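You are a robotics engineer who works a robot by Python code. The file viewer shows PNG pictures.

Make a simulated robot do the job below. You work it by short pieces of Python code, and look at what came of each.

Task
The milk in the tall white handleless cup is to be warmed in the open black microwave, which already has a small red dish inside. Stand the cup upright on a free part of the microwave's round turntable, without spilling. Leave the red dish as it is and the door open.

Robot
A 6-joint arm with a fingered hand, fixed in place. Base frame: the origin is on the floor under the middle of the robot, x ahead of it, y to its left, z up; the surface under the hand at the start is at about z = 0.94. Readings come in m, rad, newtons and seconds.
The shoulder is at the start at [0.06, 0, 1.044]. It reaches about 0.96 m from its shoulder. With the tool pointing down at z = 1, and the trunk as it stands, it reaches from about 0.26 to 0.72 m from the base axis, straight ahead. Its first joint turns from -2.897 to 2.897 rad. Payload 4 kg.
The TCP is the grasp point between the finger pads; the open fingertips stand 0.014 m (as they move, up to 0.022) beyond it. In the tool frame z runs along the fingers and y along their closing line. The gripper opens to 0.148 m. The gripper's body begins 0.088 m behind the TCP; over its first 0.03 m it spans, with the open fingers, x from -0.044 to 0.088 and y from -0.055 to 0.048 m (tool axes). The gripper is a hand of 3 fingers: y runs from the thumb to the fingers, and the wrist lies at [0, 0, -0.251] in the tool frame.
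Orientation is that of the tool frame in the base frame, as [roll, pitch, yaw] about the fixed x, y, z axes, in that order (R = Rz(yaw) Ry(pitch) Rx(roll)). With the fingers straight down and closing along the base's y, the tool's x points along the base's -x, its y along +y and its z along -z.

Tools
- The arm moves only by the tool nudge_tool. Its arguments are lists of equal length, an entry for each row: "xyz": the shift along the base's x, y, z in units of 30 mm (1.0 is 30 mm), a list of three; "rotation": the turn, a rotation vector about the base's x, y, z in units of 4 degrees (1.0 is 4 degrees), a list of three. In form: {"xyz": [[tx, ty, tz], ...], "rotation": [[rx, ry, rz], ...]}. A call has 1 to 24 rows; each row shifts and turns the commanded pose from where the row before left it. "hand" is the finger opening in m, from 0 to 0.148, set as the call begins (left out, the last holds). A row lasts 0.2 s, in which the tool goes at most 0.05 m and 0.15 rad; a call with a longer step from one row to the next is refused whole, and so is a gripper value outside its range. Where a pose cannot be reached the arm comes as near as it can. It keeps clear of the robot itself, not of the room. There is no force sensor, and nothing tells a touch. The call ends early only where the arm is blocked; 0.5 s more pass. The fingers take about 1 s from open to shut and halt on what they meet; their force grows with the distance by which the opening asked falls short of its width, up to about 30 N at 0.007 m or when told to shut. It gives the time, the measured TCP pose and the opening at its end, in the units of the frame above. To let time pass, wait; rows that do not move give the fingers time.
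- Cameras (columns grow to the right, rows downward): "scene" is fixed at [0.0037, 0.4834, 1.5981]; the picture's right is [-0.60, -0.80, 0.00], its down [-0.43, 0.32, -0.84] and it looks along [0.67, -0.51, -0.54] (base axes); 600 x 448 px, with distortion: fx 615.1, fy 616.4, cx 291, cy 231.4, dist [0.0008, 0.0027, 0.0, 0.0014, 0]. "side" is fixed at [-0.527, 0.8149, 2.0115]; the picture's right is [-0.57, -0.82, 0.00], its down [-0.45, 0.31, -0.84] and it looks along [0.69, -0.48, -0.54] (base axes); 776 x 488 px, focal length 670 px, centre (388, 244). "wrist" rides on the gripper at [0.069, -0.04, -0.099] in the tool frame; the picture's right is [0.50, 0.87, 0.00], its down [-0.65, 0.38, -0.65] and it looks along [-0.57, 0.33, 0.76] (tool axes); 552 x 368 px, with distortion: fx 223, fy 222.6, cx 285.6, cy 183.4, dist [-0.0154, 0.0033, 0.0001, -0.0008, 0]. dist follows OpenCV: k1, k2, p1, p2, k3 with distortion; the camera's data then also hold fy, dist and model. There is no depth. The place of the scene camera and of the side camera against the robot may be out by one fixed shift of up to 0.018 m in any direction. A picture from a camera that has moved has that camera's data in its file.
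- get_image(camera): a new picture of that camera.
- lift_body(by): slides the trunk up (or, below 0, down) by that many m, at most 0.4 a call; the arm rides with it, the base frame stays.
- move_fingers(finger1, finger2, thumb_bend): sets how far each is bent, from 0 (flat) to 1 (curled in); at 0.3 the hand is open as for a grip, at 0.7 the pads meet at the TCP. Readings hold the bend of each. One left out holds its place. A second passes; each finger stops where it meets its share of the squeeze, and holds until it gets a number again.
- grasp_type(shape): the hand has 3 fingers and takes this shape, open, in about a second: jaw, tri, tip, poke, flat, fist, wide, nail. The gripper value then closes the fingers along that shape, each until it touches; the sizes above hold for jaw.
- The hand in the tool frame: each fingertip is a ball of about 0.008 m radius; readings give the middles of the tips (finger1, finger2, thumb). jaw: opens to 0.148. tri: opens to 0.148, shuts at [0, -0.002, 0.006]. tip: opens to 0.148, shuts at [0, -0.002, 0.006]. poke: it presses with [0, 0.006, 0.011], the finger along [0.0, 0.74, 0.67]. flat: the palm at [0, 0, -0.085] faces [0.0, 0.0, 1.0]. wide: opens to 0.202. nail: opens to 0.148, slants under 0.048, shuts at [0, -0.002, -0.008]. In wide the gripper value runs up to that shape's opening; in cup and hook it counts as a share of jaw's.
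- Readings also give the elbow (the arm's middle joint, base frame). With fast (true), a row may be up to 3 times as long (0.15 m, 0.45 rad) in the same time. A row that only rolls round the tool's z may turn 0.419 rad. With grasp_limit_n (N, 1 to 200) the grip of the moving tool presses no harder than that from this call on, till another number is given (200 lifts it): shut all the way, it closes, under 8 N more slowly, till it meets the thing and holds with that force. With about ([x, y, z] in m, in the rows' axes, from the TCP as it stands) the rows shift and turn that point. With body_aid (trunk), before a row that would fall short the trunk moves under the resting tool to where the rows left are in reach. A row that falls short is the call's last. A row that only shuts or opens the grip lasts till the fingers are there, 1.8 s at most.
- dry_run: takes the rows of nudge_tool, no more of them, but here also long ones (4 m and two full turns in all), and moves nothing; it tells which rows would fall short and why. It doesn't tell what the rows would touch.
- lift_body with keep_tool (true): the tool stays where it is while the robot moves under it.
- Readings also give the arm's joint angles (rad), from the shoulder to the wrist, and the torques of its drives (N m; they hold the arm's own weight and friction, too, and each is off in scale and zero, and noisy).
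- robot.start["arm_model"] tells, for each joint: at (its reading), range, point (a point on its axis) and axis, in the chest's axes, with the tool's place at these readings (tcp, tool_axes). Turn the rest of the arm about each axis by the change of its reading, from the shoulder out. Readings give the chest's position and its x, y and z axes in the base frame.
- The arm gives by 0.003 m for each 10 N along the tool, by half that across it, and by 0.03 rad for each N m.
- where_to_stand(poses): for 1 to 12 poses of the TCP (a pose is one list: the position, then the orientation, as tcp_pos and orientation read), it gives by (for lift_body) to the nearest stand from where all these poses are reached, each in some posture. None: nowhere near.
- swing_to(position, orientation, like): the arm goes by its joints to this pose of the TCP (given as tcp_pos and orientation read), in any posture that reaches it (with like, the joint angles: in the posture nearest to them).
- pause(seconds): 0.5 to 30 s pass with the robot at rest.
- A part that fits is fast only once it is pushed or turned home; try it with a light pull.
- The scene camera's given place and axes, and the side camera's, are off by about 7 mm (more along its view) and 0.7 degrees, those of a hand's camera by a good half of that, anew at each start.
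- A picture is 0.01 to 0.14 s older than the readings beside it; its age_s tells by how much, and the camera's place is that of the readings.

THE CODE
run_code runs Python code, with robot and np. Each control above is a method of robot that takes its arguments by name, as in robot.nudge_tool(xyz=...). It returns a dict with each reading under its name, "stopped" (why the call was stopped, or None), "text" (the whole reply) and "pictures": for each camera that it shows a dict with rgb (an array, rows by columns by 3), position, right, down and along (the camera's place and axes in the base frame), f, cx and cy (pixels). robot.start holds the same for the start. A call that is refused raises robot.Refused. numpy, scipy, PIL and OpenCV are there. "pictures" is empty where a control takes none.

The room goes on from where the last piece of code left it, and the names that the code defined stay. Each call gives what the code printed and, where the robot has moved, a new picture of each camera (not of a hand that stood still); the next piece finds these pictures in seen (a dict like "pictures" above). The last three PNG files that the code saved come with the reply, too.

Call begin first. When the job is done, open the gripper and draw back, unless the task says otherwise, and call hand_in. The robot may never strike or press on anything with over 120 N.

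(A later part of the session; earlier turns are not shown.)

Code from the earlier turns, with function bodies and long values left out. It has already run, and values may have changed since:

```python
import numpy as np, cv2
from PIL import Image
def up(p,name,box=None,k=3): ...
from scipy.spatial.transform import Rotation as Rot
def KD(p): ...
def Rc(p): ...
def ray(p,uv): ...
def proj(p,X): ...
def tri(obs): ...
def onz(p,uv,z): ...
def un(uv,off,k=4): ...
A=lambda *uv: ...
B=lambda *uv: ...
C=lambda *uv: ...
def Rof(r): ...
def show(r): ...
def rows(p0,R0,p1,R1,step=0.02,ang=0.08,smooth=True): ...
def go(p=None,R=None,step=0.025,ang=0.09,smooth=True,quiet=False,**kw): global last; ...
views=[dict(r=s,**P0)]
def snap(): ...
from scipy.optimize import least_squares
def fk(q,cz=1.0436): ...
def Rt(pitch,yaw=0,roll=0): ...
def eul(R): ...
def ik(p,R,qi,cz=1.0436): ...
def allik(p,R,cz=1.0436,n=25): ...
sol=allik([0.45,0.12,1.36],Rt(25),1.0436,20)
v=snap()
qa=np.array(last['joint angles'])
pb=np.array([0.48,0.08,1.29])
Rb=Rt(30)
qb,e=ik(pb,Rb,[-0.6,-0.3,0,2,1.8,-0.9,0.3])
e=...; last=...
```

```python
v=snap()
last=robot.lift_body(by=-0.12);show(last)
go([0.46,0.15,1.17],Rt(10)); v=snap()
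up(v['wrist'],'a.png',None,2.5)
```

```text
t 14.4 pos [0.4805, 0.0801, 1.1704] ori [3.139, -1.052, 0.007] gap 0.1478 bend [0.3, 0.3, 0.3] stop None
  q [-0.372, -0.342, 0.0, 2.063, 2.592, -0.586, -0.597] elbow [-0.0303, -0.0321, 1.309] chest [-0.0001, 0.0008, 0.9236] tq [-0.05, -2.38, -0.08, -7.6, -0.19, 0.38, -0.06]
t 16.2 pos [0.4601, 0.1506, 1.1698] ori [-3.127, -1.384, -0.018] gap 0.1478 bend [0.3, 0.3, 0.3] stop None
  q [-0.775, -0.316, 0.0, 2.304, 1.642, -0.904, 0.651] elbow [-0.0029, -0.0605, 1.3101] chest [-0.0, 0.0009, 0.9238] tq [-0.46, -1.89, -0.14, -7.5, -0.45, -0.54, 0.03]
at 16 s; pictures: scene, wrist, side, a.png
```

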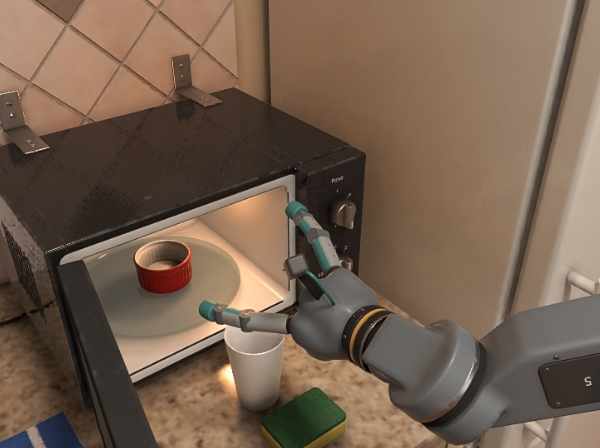

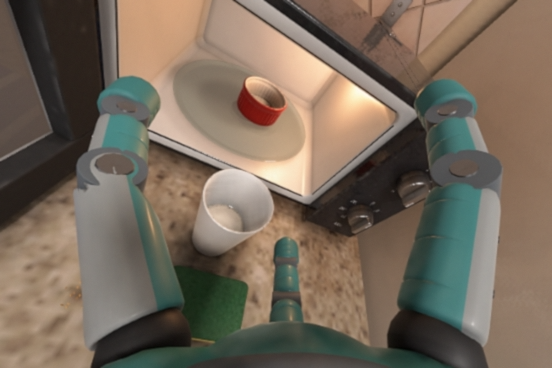

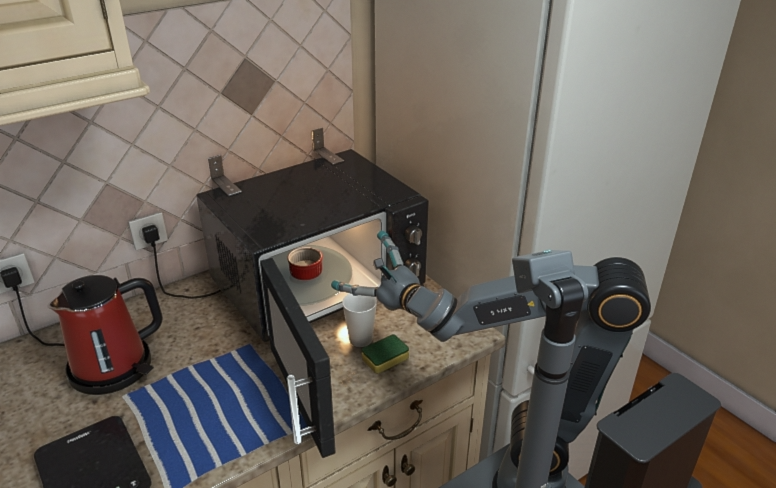

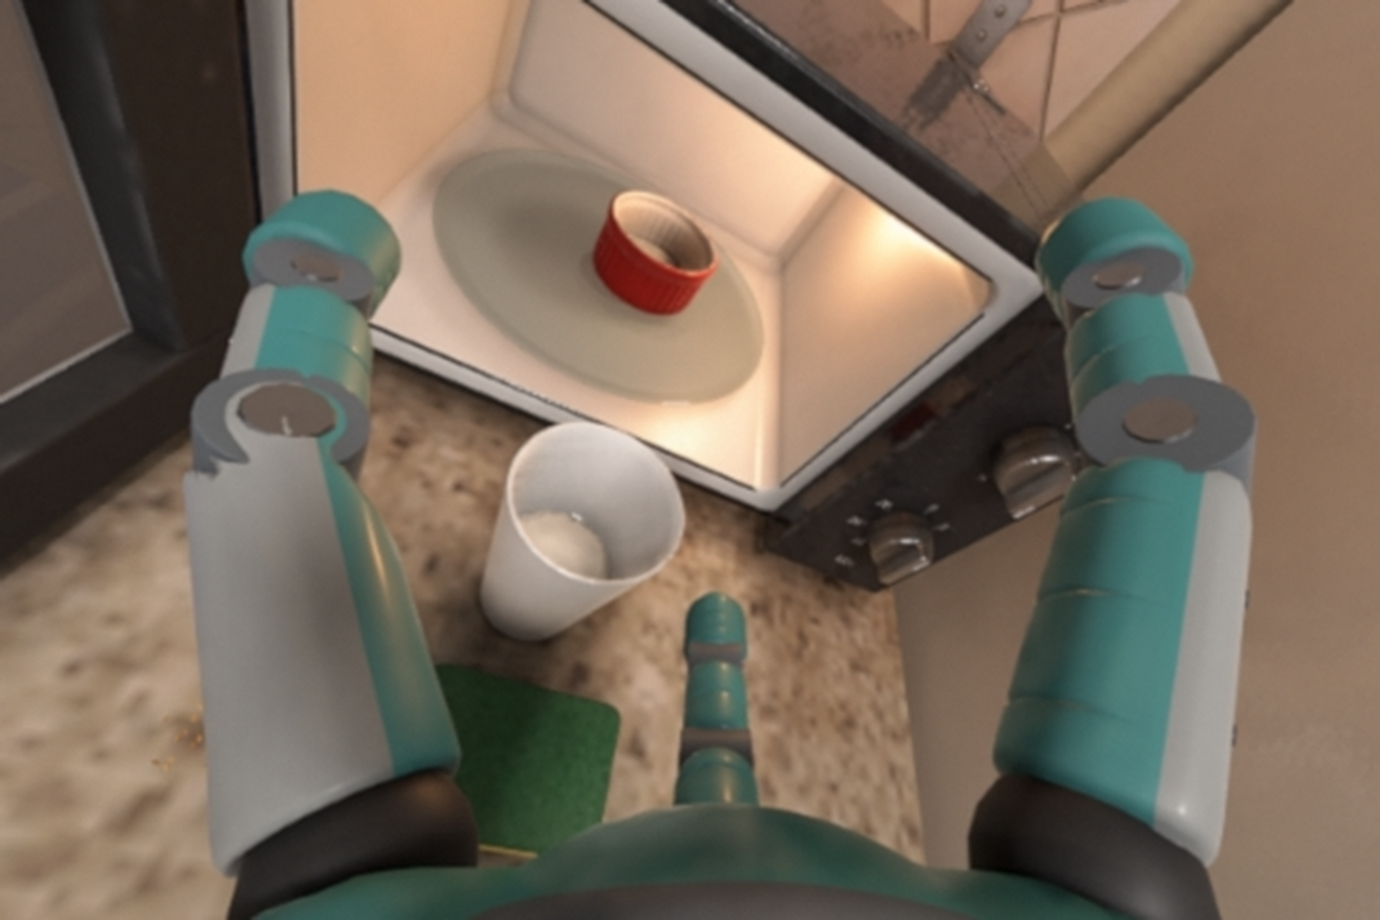

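```python
last=robot.lift_body(by=-0.04);show(last)
go([0.45,0.21,1.14],Rt(0,8)); v=snap()
up(v['wrist'],'a.png',None,2.5)
go([0.47,0.09,1.15],Rt(5,20)); v=snap()
up(v['wrist'],'b.png',None,2.5)
for b in [(0.45,0.45,0.2),(0.55,0.55,0.1),(0.62,0.62,0.4),(0.55,0.55,0.3)]:
    last=robot.move_fingers(finger1=b[0],finger2=b[1],thumb_bend=b[2]);print(last['bend'],last['fingertips'],last['finger_gap'],last['tcp_pos'])
v=snap()
```

```text
t 17.2 pos [0.4592, 0.1482, 1.13] ori [-3.124, -1.385, -0.023] gap 0.1478 bend [0.3, 0.3, 0.3] stop None
  q [-0.771, -0.314, 0.0, 2.309, 1.634, -0.901, 0.661] elbow [0.0002, -0.0596, 1.2704] chest [-0.0007, 0.0002, 0.8853] tq [0.35, -1.89, -0.13, -7.57, -0.59, -0.4, -0.03]
t 18.5 pos [0.4494, 0.2102, 1.1404] ori [-0.086, -1.562, -2.913] gap 0.1478 bend [0.3, 0.3, 0.3] stop None
  q [-0.888, -0.244, 0.0, 2.386, 1.321, -1.066, 1.051] elbow [0.0191, -0.0447, 1.2764] chest [-0.0006, 0.0003, 0.8854] tq [0.33, -3.02, -0.08, -6.63, -0.5, -0.76, 0.01]
t 21.4 pos [0.4712, 0.0921, 1.1486] ori [3.124, -1.478, 0.366] gap 0.1478 bend [0.3, 0.3, 0.3] stop None
  q [-0.033, -0.419, 0.0, 2.393, -0.696, -0.503, 2.443] elbow [-0.0668, -0.0038, 1.2616] chest [-0.0007, 0.0002, 0.8854] tq [-0.41, -0.21, -0.11, -7.64, 0.38, -0.44, -0.02]
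[0.44, 0.44, 0.31] [[0.0478, 0.0276, 0.0068], [-0.0475, 0.0283, 0.0073], [0.0006, -0.0928, 0.0005]] 0.1158 [0.4713, 0.0921, 1.1487]
[0.55, 0.55, 0.25] [[0.0329, 0.0173, 0.0058], [-0.0319, 0.0176, 0.0058], [0.0004, -0.1086, -0.0099]] 0.1164 [0.4713, 0.0921, 1.1487]
[0.62, 0.62, 0.42] [[0.0203, 0.011, 0.0053], [-0.0193, 0.0125, 0.0062], [-0.0002, -0.0637, 0.0067]] 0.0628 [0.4713, 0.0921, 1.1487]
[0.55, 0.55, 0.32] [[0.0308, 0.0176, 0.0065], [-0.0309, 0.0183, 0.0067], [-0.0006, -0.0833, 0.0063]] 0.0899 [0.4713, 0.0921, 1.1487]
at 26 s; pictures: scene, wrist, side, a.png, b.png
```

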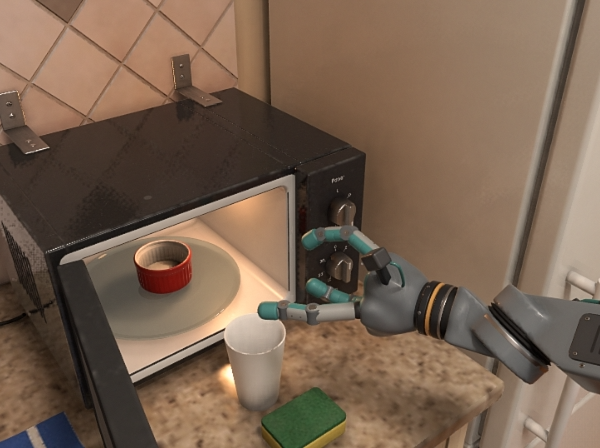

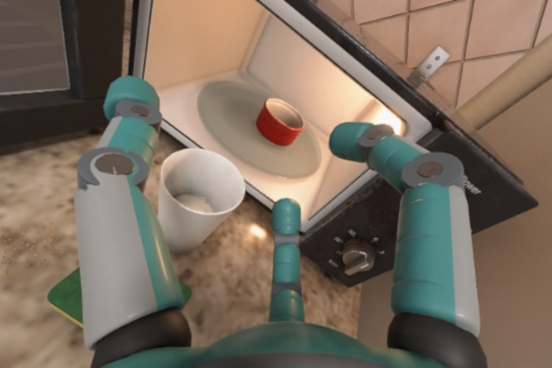

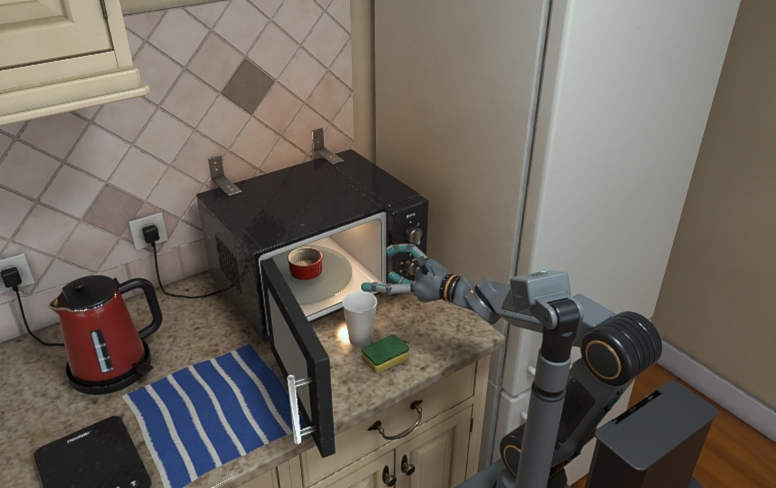

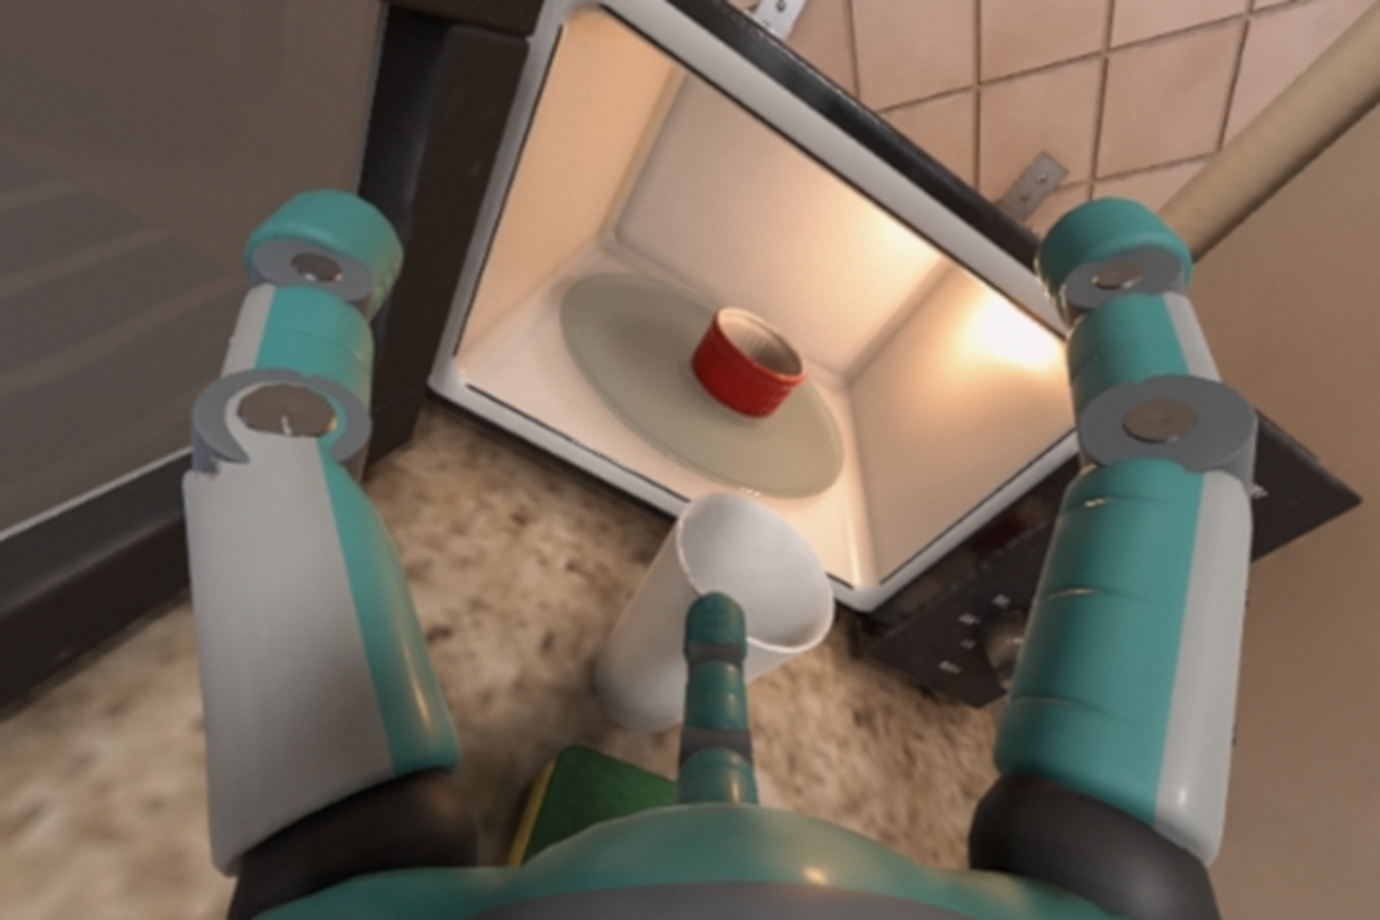

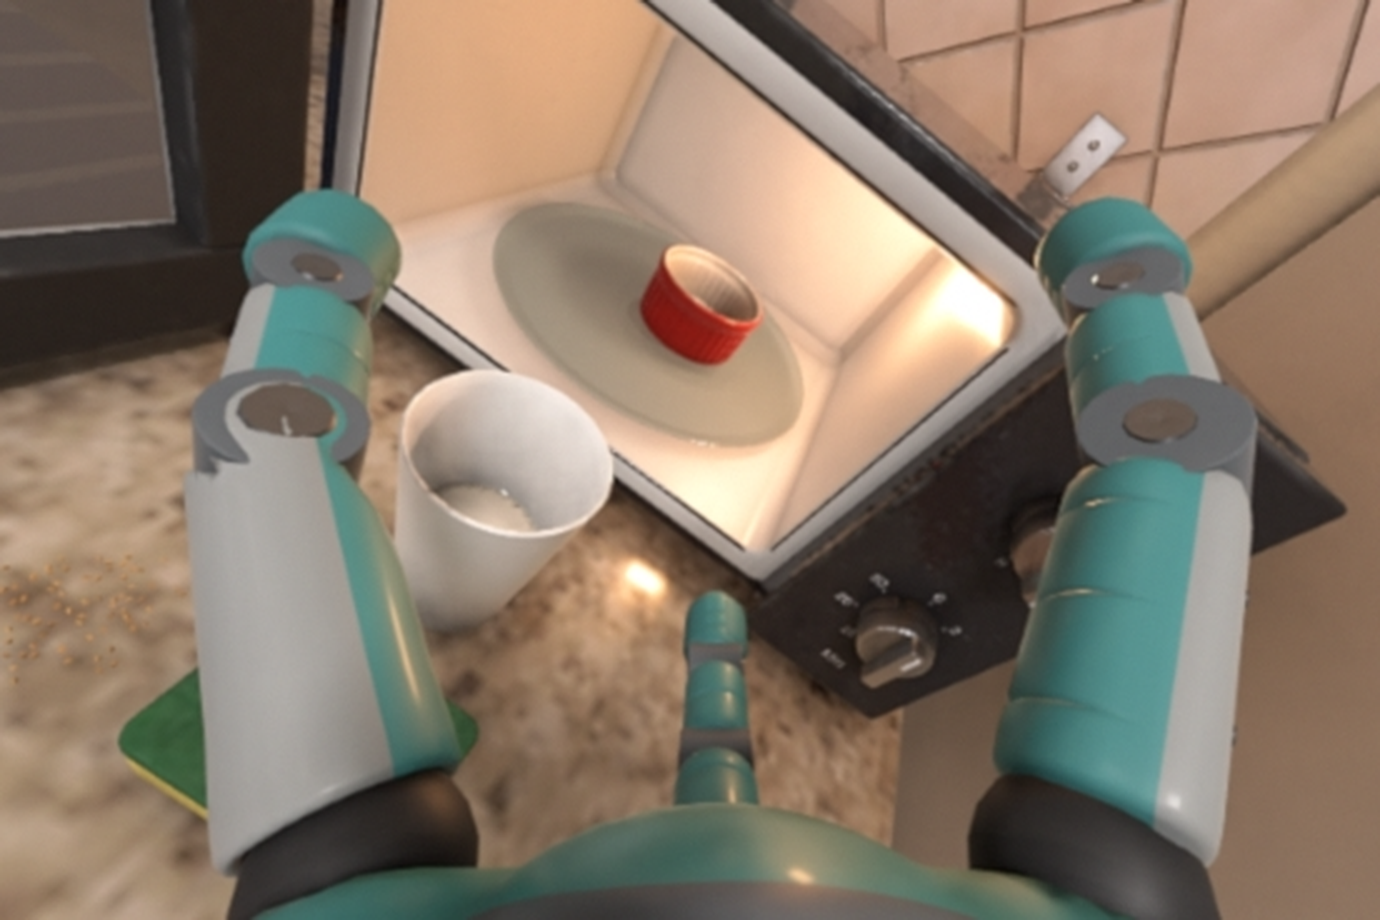

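```python
def ortho(p,z,xr=(0.33,0.66),yr=(-0.13,0.42),res=0.001):
    xs=np.arange(xr[1],xr[0],-res);ys=np.arange(yr[1],yr[0],-res)
    X,Y=np.meshgrid(xs,ys,indexing='ij');W=np.c_[X.ravel(),Y.ravel(),np.full(X.size,z)]
    uv=proj(p,W).reshape(*X.shape,2).astype(np.float32)
    dep=((W-p['position'])@np.array(p['along'])).reshape(X.shape)
    uv[dep<0.02]=-1
    return cv2.remap(p['rgb'],uv[...,0],uv[...,1],cv2.INTER_CUBIC),xs,ys
cams=[v['wrist'] for v in views[:8]]+[views[0]['scene'],views[0]['side']]
ims=[ortho(c,0.93)[0] for c in cams]
ims+= [np.zeros_like(ims[0])]*2
Image.fromarray(np.vstack([np.hstack(ims[i:i+3]) for i in range(0,12,3)])).save('a.png')
```

```text
at 26 s; pictures: a.png
```

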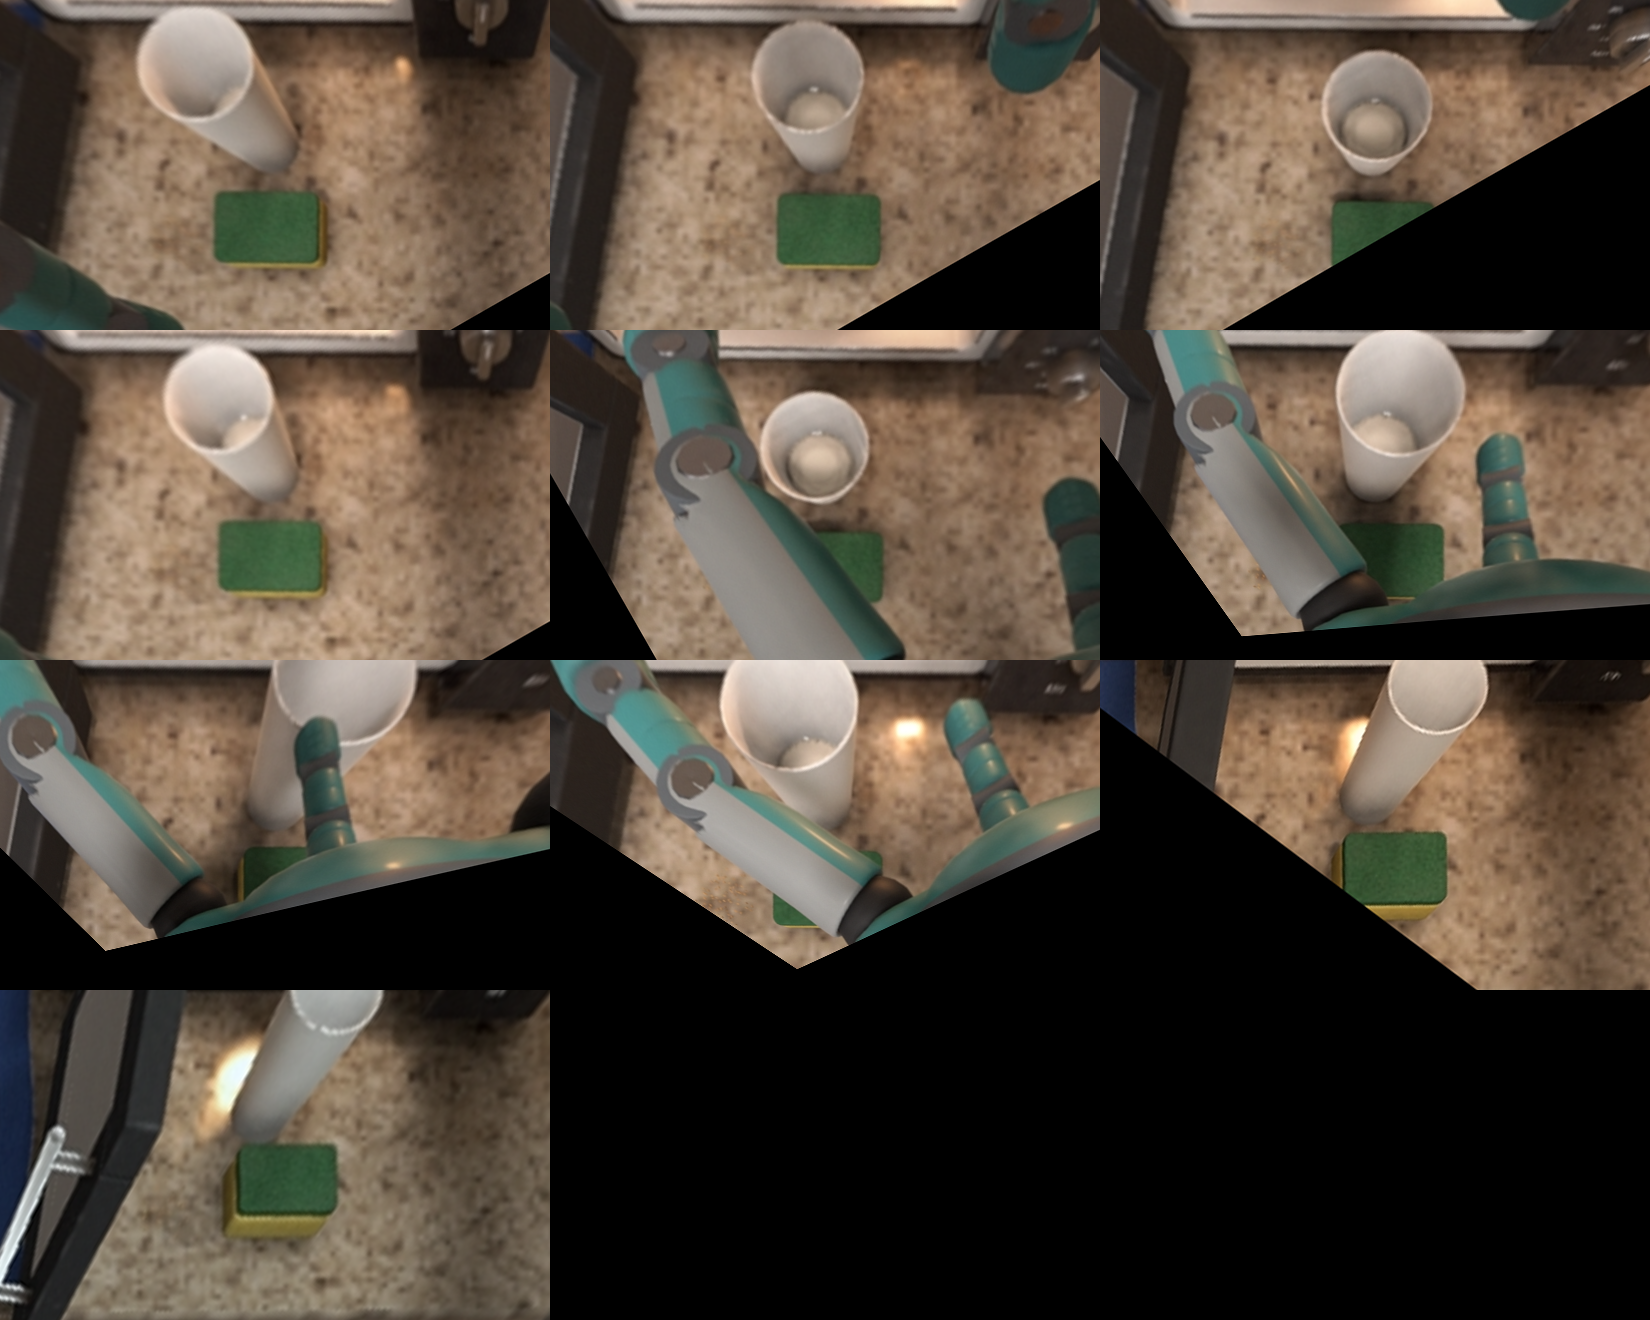

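```python
O=[ortho(c,0.93) for c in cams]; xs,ys=O[0][1:]
def hp(im):
    g=cv2.cvtColor(im,cv2.COLOR_RGB2GRAY).astype(np.float32)
    return cv2.GaussianBlur(g,(0,0),1.2)-cv2.GaussianBlur(g,(0,0),7)
G=[hp(o[0]) for o in O]
def cmask(im):
    h=cv2.cvtColor(im,cv2.COLOR_RGB2HSV)
    m=((h[...,0]>5)&(h[...,0]<22)&(h[...,1]>50)&(h[...,2]>55)&(h[...,2]<235)).astype(np.float32)
    return m
M=[cmask(o[0]) for o in O]
tracks=[];hw=16;sr=28
for i in range(50,310,16):
  for j in range(80,520,16):
    ref=None
    for k in (0,1,3):
        if i+hw<330 and j+hw<550 and M[k][i-hw:i+hw+1,j-hw:j+hw+1].mean()>0.97: ref=k;break
    if ref is None: continue
    T=G[ref][i-hw:i+hw+1,j-hw:j+hw+1];tr=[(ref,proj(cams[ref],[xs[i],ys[j],0.93])[0])]
    for k in range(10):
        if k==ref: continue
        i0=max(0,i-hw-sr);j0=max(0,j-hw-sr)
        S=G[k][i0:i+hw+sr+1,j0:j+hw+sr+1]
        c=cv2.matchTemplate(S,T,cv2.TM_CCOEFF_NORMED);_,mx,_,(b,a)=cv2.minMaxLoc(c)
        if mx<0.72 or a in(0,c.shape[0]-1) or b in(0,c.shape[1]-1): continue
        if M[k][i0+a:i0+a+2*hw+1,j0+b:j0+b+2*hw+1].mean()<0.9: continue
        da=0.5*(c[a-1,b]-c[a+1,b])/(c[a-1,b]-2*mx+c[a+1,b]);db=0.5*(c[a,b-1]-c[a,b+1])/(c[a,b-1]-2*mx+c[a,b+1])
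        X=[xs[0]-0.001*(i0+a+da+hw),ys[0]-0.001*(j0+b+db+hw),0.93]
        tr.append((k,proj(cams[k],X)[0]))
    if len(tr)>=3: tracks.append(tr)
print(len(tracks),np.bincount([k for t in tracks for k,_ in t]))
def adj(p,d):
    q=dict(p);R=Rc(p);q['position']=np.array(p['position'])+R.T@d[:3]
    R2=Rot.from_rotvec(d[3:]).as_matrix()@R
    u,_,vt=np.linalg.svd(R2);R2=u@vt
    q['right'],q['down'],q['along']=R2;return q
def nrm(p,uv):
    K,D=KD(p);return cv2.undistortPoints(np.array(uv,float).reshape(-1,1,2),K,D)[:,0]
OB=[(ti,k,*nrm(cams[k],uv)[0]) for ti,t in enumerate(tracks) for k,uv in t];OB=np.array(OB);TI=OB[:,0].astype(int);KI=OB[:,1].astype(int)
def camset(x):
    cs=[adj(adj(cams[k],x[0:6]),x[19+6*k:25+6*k]) for k in range(8)]+[adj(cams[8],x[6:12]),adj(cams[9],x[12:18])]
    return cs
def planeres(x):
    cs=camset(x);Rs=np.array([Rc(c) for c in cs]);Ps=np.array([c['position'] for c in cs])
    d=np.einsum('nji,nj->ni',Rs[KI],np.c_[OB[:,2:],np.ones(len(OB))]);o=Ps[KI]
    X=(o+d*((x[18]-o[:,2])/d[:,2])[:,None])[:,:2]
    m=np.array([np.bincount(TI,X[:,0]),np.bincount(TI,X[:,1])]).T/np.bincount(TI)[:,None]
    return (X-m[TI])
sig=np.r_[[0.003]*3,[0.005]*3,[0.012]*3,[0.01]*3,[0.012]*3,[0.01]*3,1,([0.0005]*3+[0.0015]*3)*8]
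x0=np.zeros(19+48);x0[18]=0.93
def f(x): return np.r_[planeres(x).ravel()/0.001,(x-x0)/sig]
o=least_squares(f,x0,loss='soft_l1',x_scale=np.minimum(sig,0.01));xc=o.x
print(xc[:19]);print(xc[19:].reshape(8,6));r=planeres(xc);print([np.round(np.median(np.linalg.norm(r[KI==k],axis=1))*1000,2) for k in range(10)])
```

```text
314 [273 233 145 295 168  74  79  52 164 182]
[-0.0019  0.0004 -0.0005  0.     -0.0037  0.0059  0.0097  0.003   0.0153  0.0002 -0.003  -0.0106  0.0129 -0.0068  0.0125  0.0057 -0.0076 -0.0033  0.9381]
[[ 0.0007  0.0005 -0.0006  0.0014 -0.0007 -0.0006]
 [-0.0001 -0.0001 -0.0004 -0.0009  0.0006  0.0006]
 [-0.0001 -0.0002  0.0002  0.0001  0.0002  0.0005]
 [-0.      0.0001 -0.0003  0.0004 -0.0005  0.0002]
 [-0.0001 -0.0002  0.0003 -0.002   0.0007  0.0009]
 [-0.0001  0.      0.0002  0.0004 -0.0006  0.    ]
 [ 0.0002  0.0001  0.0005  0.0004 -0.001  -0.0015]
 [-0.0003 -0.     -0.0001 -0.0002  0.001  -0.0001]]
[np.float64(0.13), np.float64(0.11), np.float64(0.14), np.float64(0.12), np.float64(0.16), np.float64(0.25), np.float64(0.2), np.float64(0.25), np.float64(0.15), np.float64(0.13)]
at 26 s; pictures: none, as the robot has not moved
```

```python
CS=camset(xc);ZC=xc[18]
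def W(p): return adj(p,xc[0:6])
def SC(p): return adj(p,xc[6:12])
def SD(p): return adj(p,xc[12:18])
A=lambda *uv:(CS[8],un(uv,(40,150)));B=lambda *uv:(CS[0],un(uv,(150,70)));C=lambda *uv:(CS[9],un(uv,(230,180)))
V=lambda k,*uv:(CS[k],un(uv,(0,0),2.5))
pts={'TR':[A(1018,97),B(180,838),C(623,128),V(2,58,362),V(3,470,597)],'BR':[A(1022,615),B(322,392),C(623,435),V(5,772,513),V(6,866,613),V(7,762,583)],'TL':[A(75,430),B(932,1014),C(115,303),V(2,797,622),V(1,798,708)],
'cuprim':[A(860,737),B(689,481),C(519,487),V(1,622,341),V(2,594,192),V(5,596,502),V(7,507,453)],'dish':[A(491,418),B(430,737),C(301,305),V(1,512,553),V(5,663,232),V(6,760,343),V(7,711,284)],
'inBR':[A(975,603),B(350,427),V(1,430,332),V(5,755,490),V(6,851,587),V(7,745,548)],
'inBL':[B(790,612),V(1,750,473),V(2,743,391),V(6,467,385)],
'lineR_top':[A(992,170),V(5,984,314),V(7,1007,349),V(2,145,345)],
'lineR_bot':[A(997,563),V(5,781,486),V(7,773,549),V(6,882,583)],
'lineL_top':[V(6,562,24),V(2,772,580)],'lineL_bot':[V(6,455,357),V(2,756,408)],
'lineT_L':[V(6,601,5),V(2,755,593),V(1,757,684)],'lineT_R':[A(965,143),V(5,990,281),V(7,1012,303)],
'panelBL':[A(1068,660),B(333,335),C(650,460)],'panelBR':[A(1270,565),B(115,240),C(780,410)],
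'sp1':[A(1105,945),B(640,212),C(655,615)],'sp2':[A(1228,1065),B(730,90),C(719,677)],'sp3':[A(882,1085),B(803,312),C(525,682)],'sp4':[B(900,205),C(585,742)],
'doorhingetop':[A(168,440),C(168,313),V(2,815,598)],'doorendtop':[C(397,718),V(3,1380,385)],'doorendbot':[C(420,1095),V(1,1160,113)],
'backL':[V(5,497,103),V(6,608,238),V(7,605,177)],'backR':[V(5,778,268),V(6,845,385),V(7,838,358),A(630,278)]}
for k,o in pts.items(): print(k,*tri(o))
tt=[A(802,510),A(720,395),A(600,352),A(450,343),A(740,635),A(600,715),A(400,757),A(310,750),V(5,433,205),V(5,490,149),V(5,762,340),V(5,680,402),V(5,500,325),V(5,580,378),V(6,560,315),V(6,600,274),V(6,843,455),V(6,790,497),V(6,640,430),V(7,493,255),V(7,550,203),V(7,803,395),V(7,735,446),V(7,580,372),V(1,398,480),V(1,480,415),V(1,680,525),V(1,620,450),V(1,590,603),B(677,665),B(440,538),B(600,575),V(2,470,313),V(2,668,465),V(2,600,360)]
def fc(x): return [np.linalg.norm(onz(*o,x[2])[:2]-x[:2])-x[3] for o in tt]
o=least_squares(fc,[0.79,0.18,0.98,0.135],loss='soft_l1',f_scale=0.002);TT=o.x;print('TT',TT,np.round(o.fun*1000,1))
```

```text
TR [0.6116 0.0049 1.1966] [0.0009 0.0008 0.0008 0.0003 0.001 ]
BR [0.6114 0.0042 0.9678] [0.0017 0.002  0.001  0.0013 0.0012 0.0034]
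TL [0.6164 0.3351 1.194 ] [0.0005 0.0008 0.0016 0.0016 0.0007]
cuprim [0.511  0.1465 1.051 ] [0.0011 0.0008 0.0016 0.0017 0.002  0.0017 0.0018]
dish [0.7683 0.1492 1.0351] [0.0015 0.0015 0.0021 0.0008 0.0018 0.0011 0.0018]
inBR [0.6182 0.0244 0.9776] [0.0013 0.0008 0.0009 0.0004 0.0016 0.0012]
inBL [0.6164 0.3101 0.9798] [0.0005 0.0007 0.0006 0.0009]
lineR_top [0.6192 0.0112 1.1662] [0.0004 0.0005 0.0002 0.0004]
lineR_bot [0.6183 0.0116 0.9922] [0.0009 0.0002 0.0005 0.0006]
lineL_top [0.6179 0.3224 1.1672] [0.0001 0.0001]
lineL_bot [0.6188 0.3225 0.9914] [0.0007 0.0007]
lineT_L [0.6216 0.3108 1.1801] [0.0011 0.0018 0.0023]
lineT_R [0.6173 0.0245 1.1812] [0.0005 0.0002 0.0005]
panelBL [ 0.587  -0.0002  0.9574] [0.001  0.0017 0.0018]
panelBR [ 0.5881 -0.1063  0.9535] [0.0015 0.0012 0.0002]
sp1 [0.454  0.0901 0.9675] [0.001  0.0022 0.0012]
sp2 [0.3918 0.0909 0.9665] [0.0006 0.0004 0.0002]
sp3 [0.4541 0.1832 0.9658] [0.0006 0.0013 0.0011]
sp4 [0.3923 0.1837 0.9664] [0.0005 0.0005]
doorhingetop [0.5811 0.3203 1.2035] [0.0006 0.0002 0.0004]
doorendtop [0.262  0.3617 1.1686] [0.0117 0.0117]
doorendbot [0.2457 0.3811 0.955 ] [0.0006 0.0006]
backL [0.8941 0.3092 0.9933] [0.0014 0.0009 0.0006]
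backR [0.8832 0.0241 0.9991] [0.0003 0.0016 0.0014 0.0012]
TT [0.768  0.1674 0.9921 0.1342] [ 1.9 -1.9 -1.6  4.4  2.1 -0.6  0.6 -0.   0.8  2.5 -1.   0.1 -1.4 -0.2  1.  -0.8  0.   1.3 -1.4  1.3  0.5 -0.6  1.5 -8.3 -0.8  1.2 -0.3 -5.3 -2.5  1.1  1.6
 -0.3  1.3 -0.2 -5. ]
at 26 s; pictures: none, as the robot has not moved
```

```python
def draw(p,curves,k=3,box=None):
    im=cv2.resize(p['rgb'],None,fx=k,fy=k,interpolation=cv2.INTER_CUBIC)
    for c in curves:
        for u in proj(p,c):
            if np.abs(u).max()<3000: cv2.circle(im,(int(round((u[0]+.5)*k-.5)),int(round((u[1]+.5)*k-.5))),1,(0,0,255),-1)
    if box: im=im[box[1]*k:box[3]*k,box[0]*k:box[2]*k]
    return im
def circ(x,y,z,r,n=40):
    a=np.linspace(0,2*np.pi,n,endpoint=False);return np.c_[x+r*np.cos(a),y+r*np.sin(a),np.full(n,z)]
def fitc(obs,x0,fixz=None):
    def f(x): return [np.linalg.norm(onz(*o,x[2] if fixz is None else fixz)[:2]-x[:2])-x[3] for o in obs]
    o=least_squares(f,x0,loss='soft_l1',f_scale=0.001);print(o.x,np.round(o.fun*1000,1));return o.x
CR=fitc([A(736,740),A(985,730),A(870,652),A(860,822),V(1,557,340),V(1,688,345),V(1,628,401),V(1,615,284),V(2,519,185),V(2,670,200),V(2,600,272),V(5,507,485),V(5,685,515),V(5,580,422),V(5,612,584),V(7,400,435),V(7,613,470),V(7,485,370),V(7,530,538),V(6,677,535),V(6,834,605),V(6,722,493),V(6,785,652),B(592,485),B(787,470),B(680,553),B(700,408)],[0.511,0.146,1.051,0.04])
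DR=fitc([A(375,432),A(607,410),A(500,359),V(1,460,548),V(1,520,587),V(5,640,190),V(5,717,265),V(6,730,308),V(6,807,375),V(7,683,244),V(7,764,315),B(356,728),B(435,779)],[0.768,0.149,1.035,0.043])
CB=fitc([A(870,1044),A(820,1030),A(930,1025),V(5,530,639),V(5,490,620),V(6,645,731),V(6,605,705),V(1,640,239),V(1,668,250),B(665,287),B(630,298),V(2,620,104),C(525,668)],[0.511,0.146,ZC,0.025],ZC)
cur=[circ(*CR),circ(*DR),circ(CB[0],CB[1],ZC,CB[3]),circ(*TT,90)]
Image.fromarray(draw(CS[8],cur,4,(60,200,330,448))).save('a.png')
Image.fromarray(np.hstack([draw(CS[5],cur,4,(150,40,340,280)),draw(CS[1],cur,4,(130,40,320,280))])).save('b.png')
up(views[8]['wrist'],'c.png',None,2.5)
```

```text
[0.5127 0.1466 1.0526 0.0402] [-0.4  0.1 -0.9  1.1  0.4  0.1  1.5 -0.2 -0.8  0.6 -0.1 -0.3  0.4 -0.  -0.9 -0.8  0.  -0.1  0.1 -0.7  0.2 -0.8 -0.4  0.2  0.5  1.5  0.6]
[0.7681 0.1488 1.0365 0.0449] [-0.4  0.9 -2.1 -0.4  3.2  0.8 -0.3 -1.6 -0.1 -0.5  0.3  0.1  0.9]
[0.5127 0.1467 0.9381 0.0275] [ 0.1 -0.2  0.7 -0.1  0.4 -0.7 -0.9 -1.8  0.   0.3  0.2  0.4  0.4]
at 26 s; pictures: a.png, b.png, c.png
```

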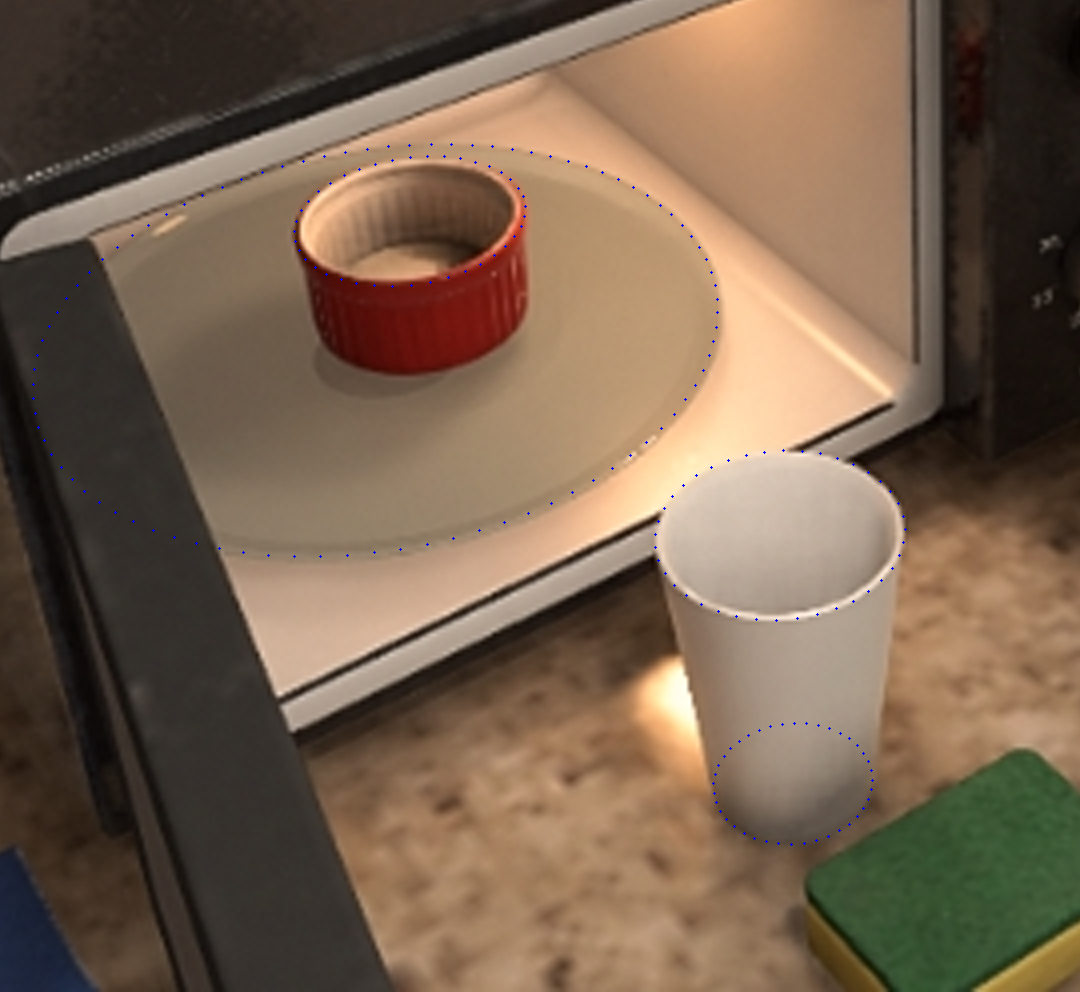

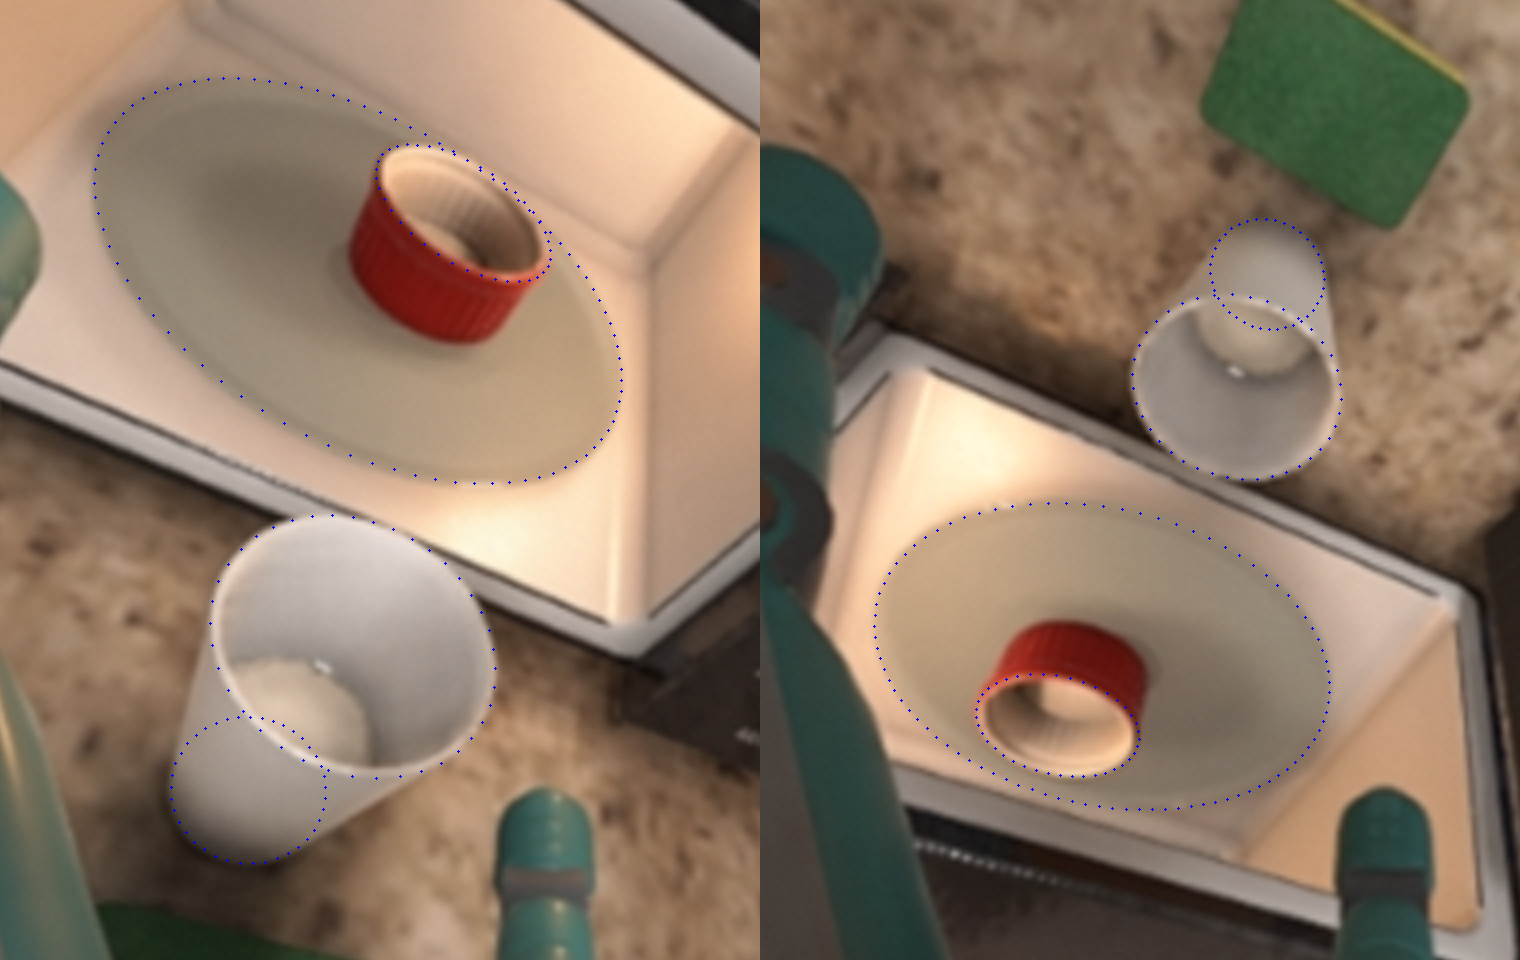

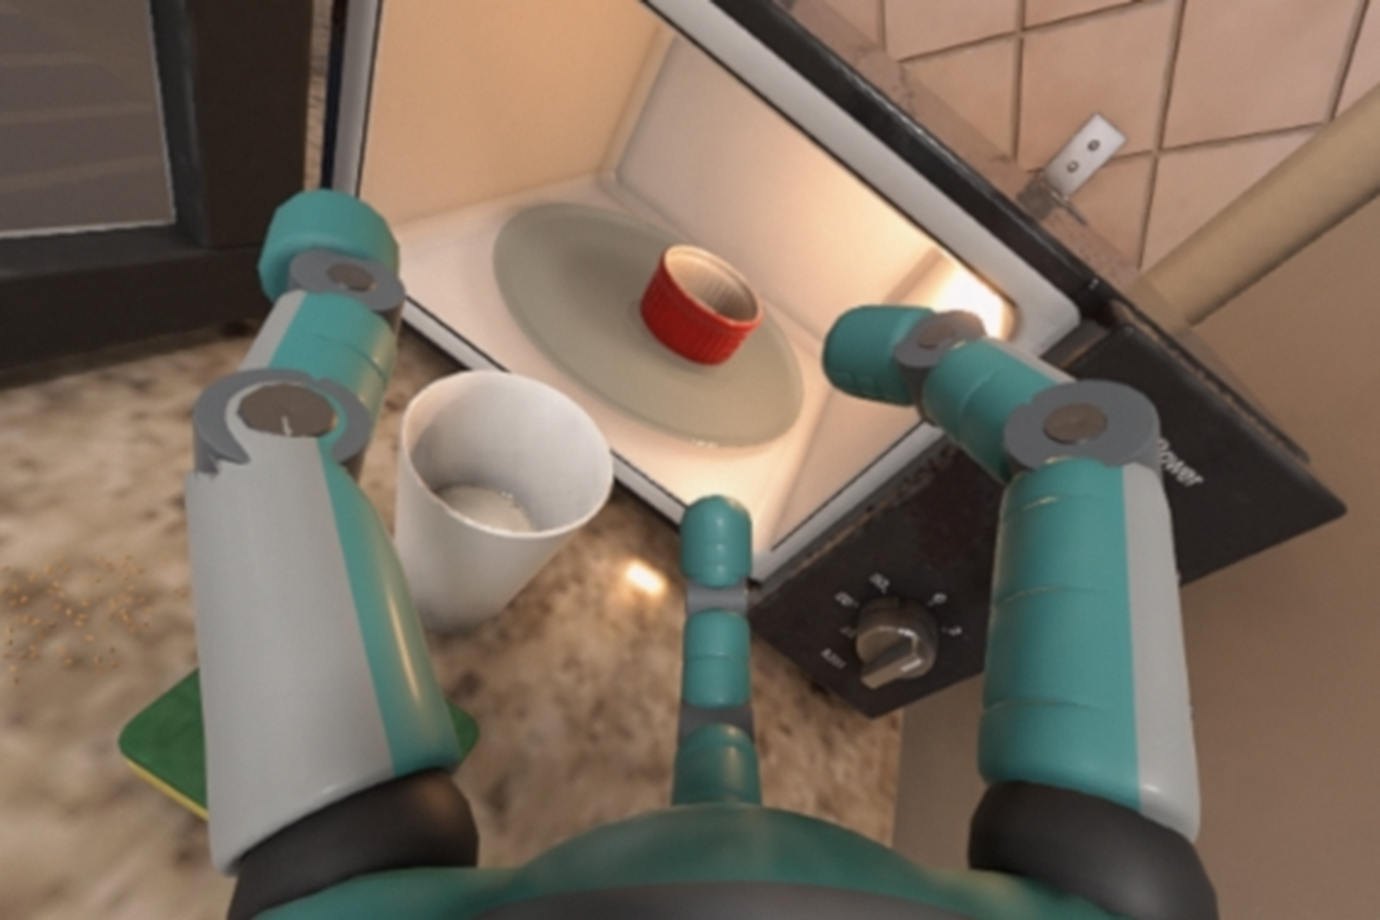

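```python
def totool(r,X): return Rof(r).T@(np.array(X)-np.array(r['tcp_pos']))
def onplane(p,r,uv,az,off):
    o,d=ray(W(p),un(uv,(0,0),2.5));o=totool(r,o);d=Rof(r).T@d
    e=np.array([np.cos(az),np.sin(az),0]);n=np.array([-e[1],e[0],0]);n*=np.sign(n@o)
    X=o+d*(off-n@o)/(n@d);return np.round([X@e,X[2]],4)
for name,vi,uvs in(('open',7,[(1160,420),(1122,275),(1100,800),(1252,420),(1078,420)]),('bent',8,[(1074,424),(945,335),(1090,800),(1160,424),(825,355)])):
    print(name,[onplane(views[vi]['wrist'],views[vi]['r'],u,np.radians(30),0.008) for u in uvs])
print('thumb',[onplane(views[8]['wrist'],views[8]['r'],u,np.radians(-90),0.008) for u in[(287,411),(350,276)]])
# dish base
DB=fitc([A(490,575),A(420,555),A(570,550),V(5,660,314),V(5,610,288),V(6,752,417),V(6,705,388),V(7,710,365),V(7,655,335),V(1,510,489),V(1,555,502),B(440,636),B(390,648),V(2,480,409),V(3,620,530),C(303,399)],[0.768,0.149,0.99,0.04])
obs=[A(490,575),A(420,555),A(570,550),V(5,660,314),V(5,610,288),V(6,752,417),V(6,705,388),V(7,710,365),V(7,655,335),V(1,510,489),V(1,555,502),B(440,636),B(390,648),V(2,480,409),V(3,620,530),C(303,399)]
o=least_squares(lambda x:[np.linalg.norm(onz(*o,x[0])[:2]-DR[:2])-x[1] for o in obs],[0.99,0.04]);print(o.x,np.round(o.fun*1000,1))
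r=views[8]['r'];tp=np.array(r['fingertips'])@Rof(r).T+r['tcp_pos']
cam=W(views[8]['wrist'])['position']
Image.fromarray(draw(SC(views[8]['scene']),[tp,cam[None]],5,(230,200,500,400))).save('a.png')
r=views[5]['r'];tp=np.array(r['fingertips'])@Rof(r).T+r['tcp_pos']
Image.fromarray(draw(SC(views[2]['scene']),[W(views[2]['wrist'])['position'][None]],5,(120,30,350,290))).save('b.png')
```

```text
open [array([ 0.0646, -0.0473]), array([ 0.0754, -0.0178]), array([ 0.0408, -0.0836]), array([ 0.0712, -0.0517]), array([ 0.0577, -0.0428])]
bent [array([ 0.057 , -0.0431]), array([ 0.0498, -0.0132]), array([ 0.04  , -0.0834]), array([ 0.0643, -0.0479]), array([ 0.0294, -0.0027])]
thumb [array([ 0.0637, -0.046 ]), array([ 0.071 , -0.0151])]
[0.7687 0.1489 0.9905 0.0397] [ 1.6  0.1  0.5 -0.3 -1.3  1.2 -0.2  1.8 -0.5 -0.6  0.7  0.4 -0.5 -0.3 -1.4 -0.4]
[0.9907 0.0396] [ 1.6  0.4  0.3 -0.4 -1.4  1.1 -0.1  1.7 -0.6 -0.8  0.6  0.3 -0.4 -0.5 -1.5 -0.4]
at 26 s; pictures: a.png, b.png
```

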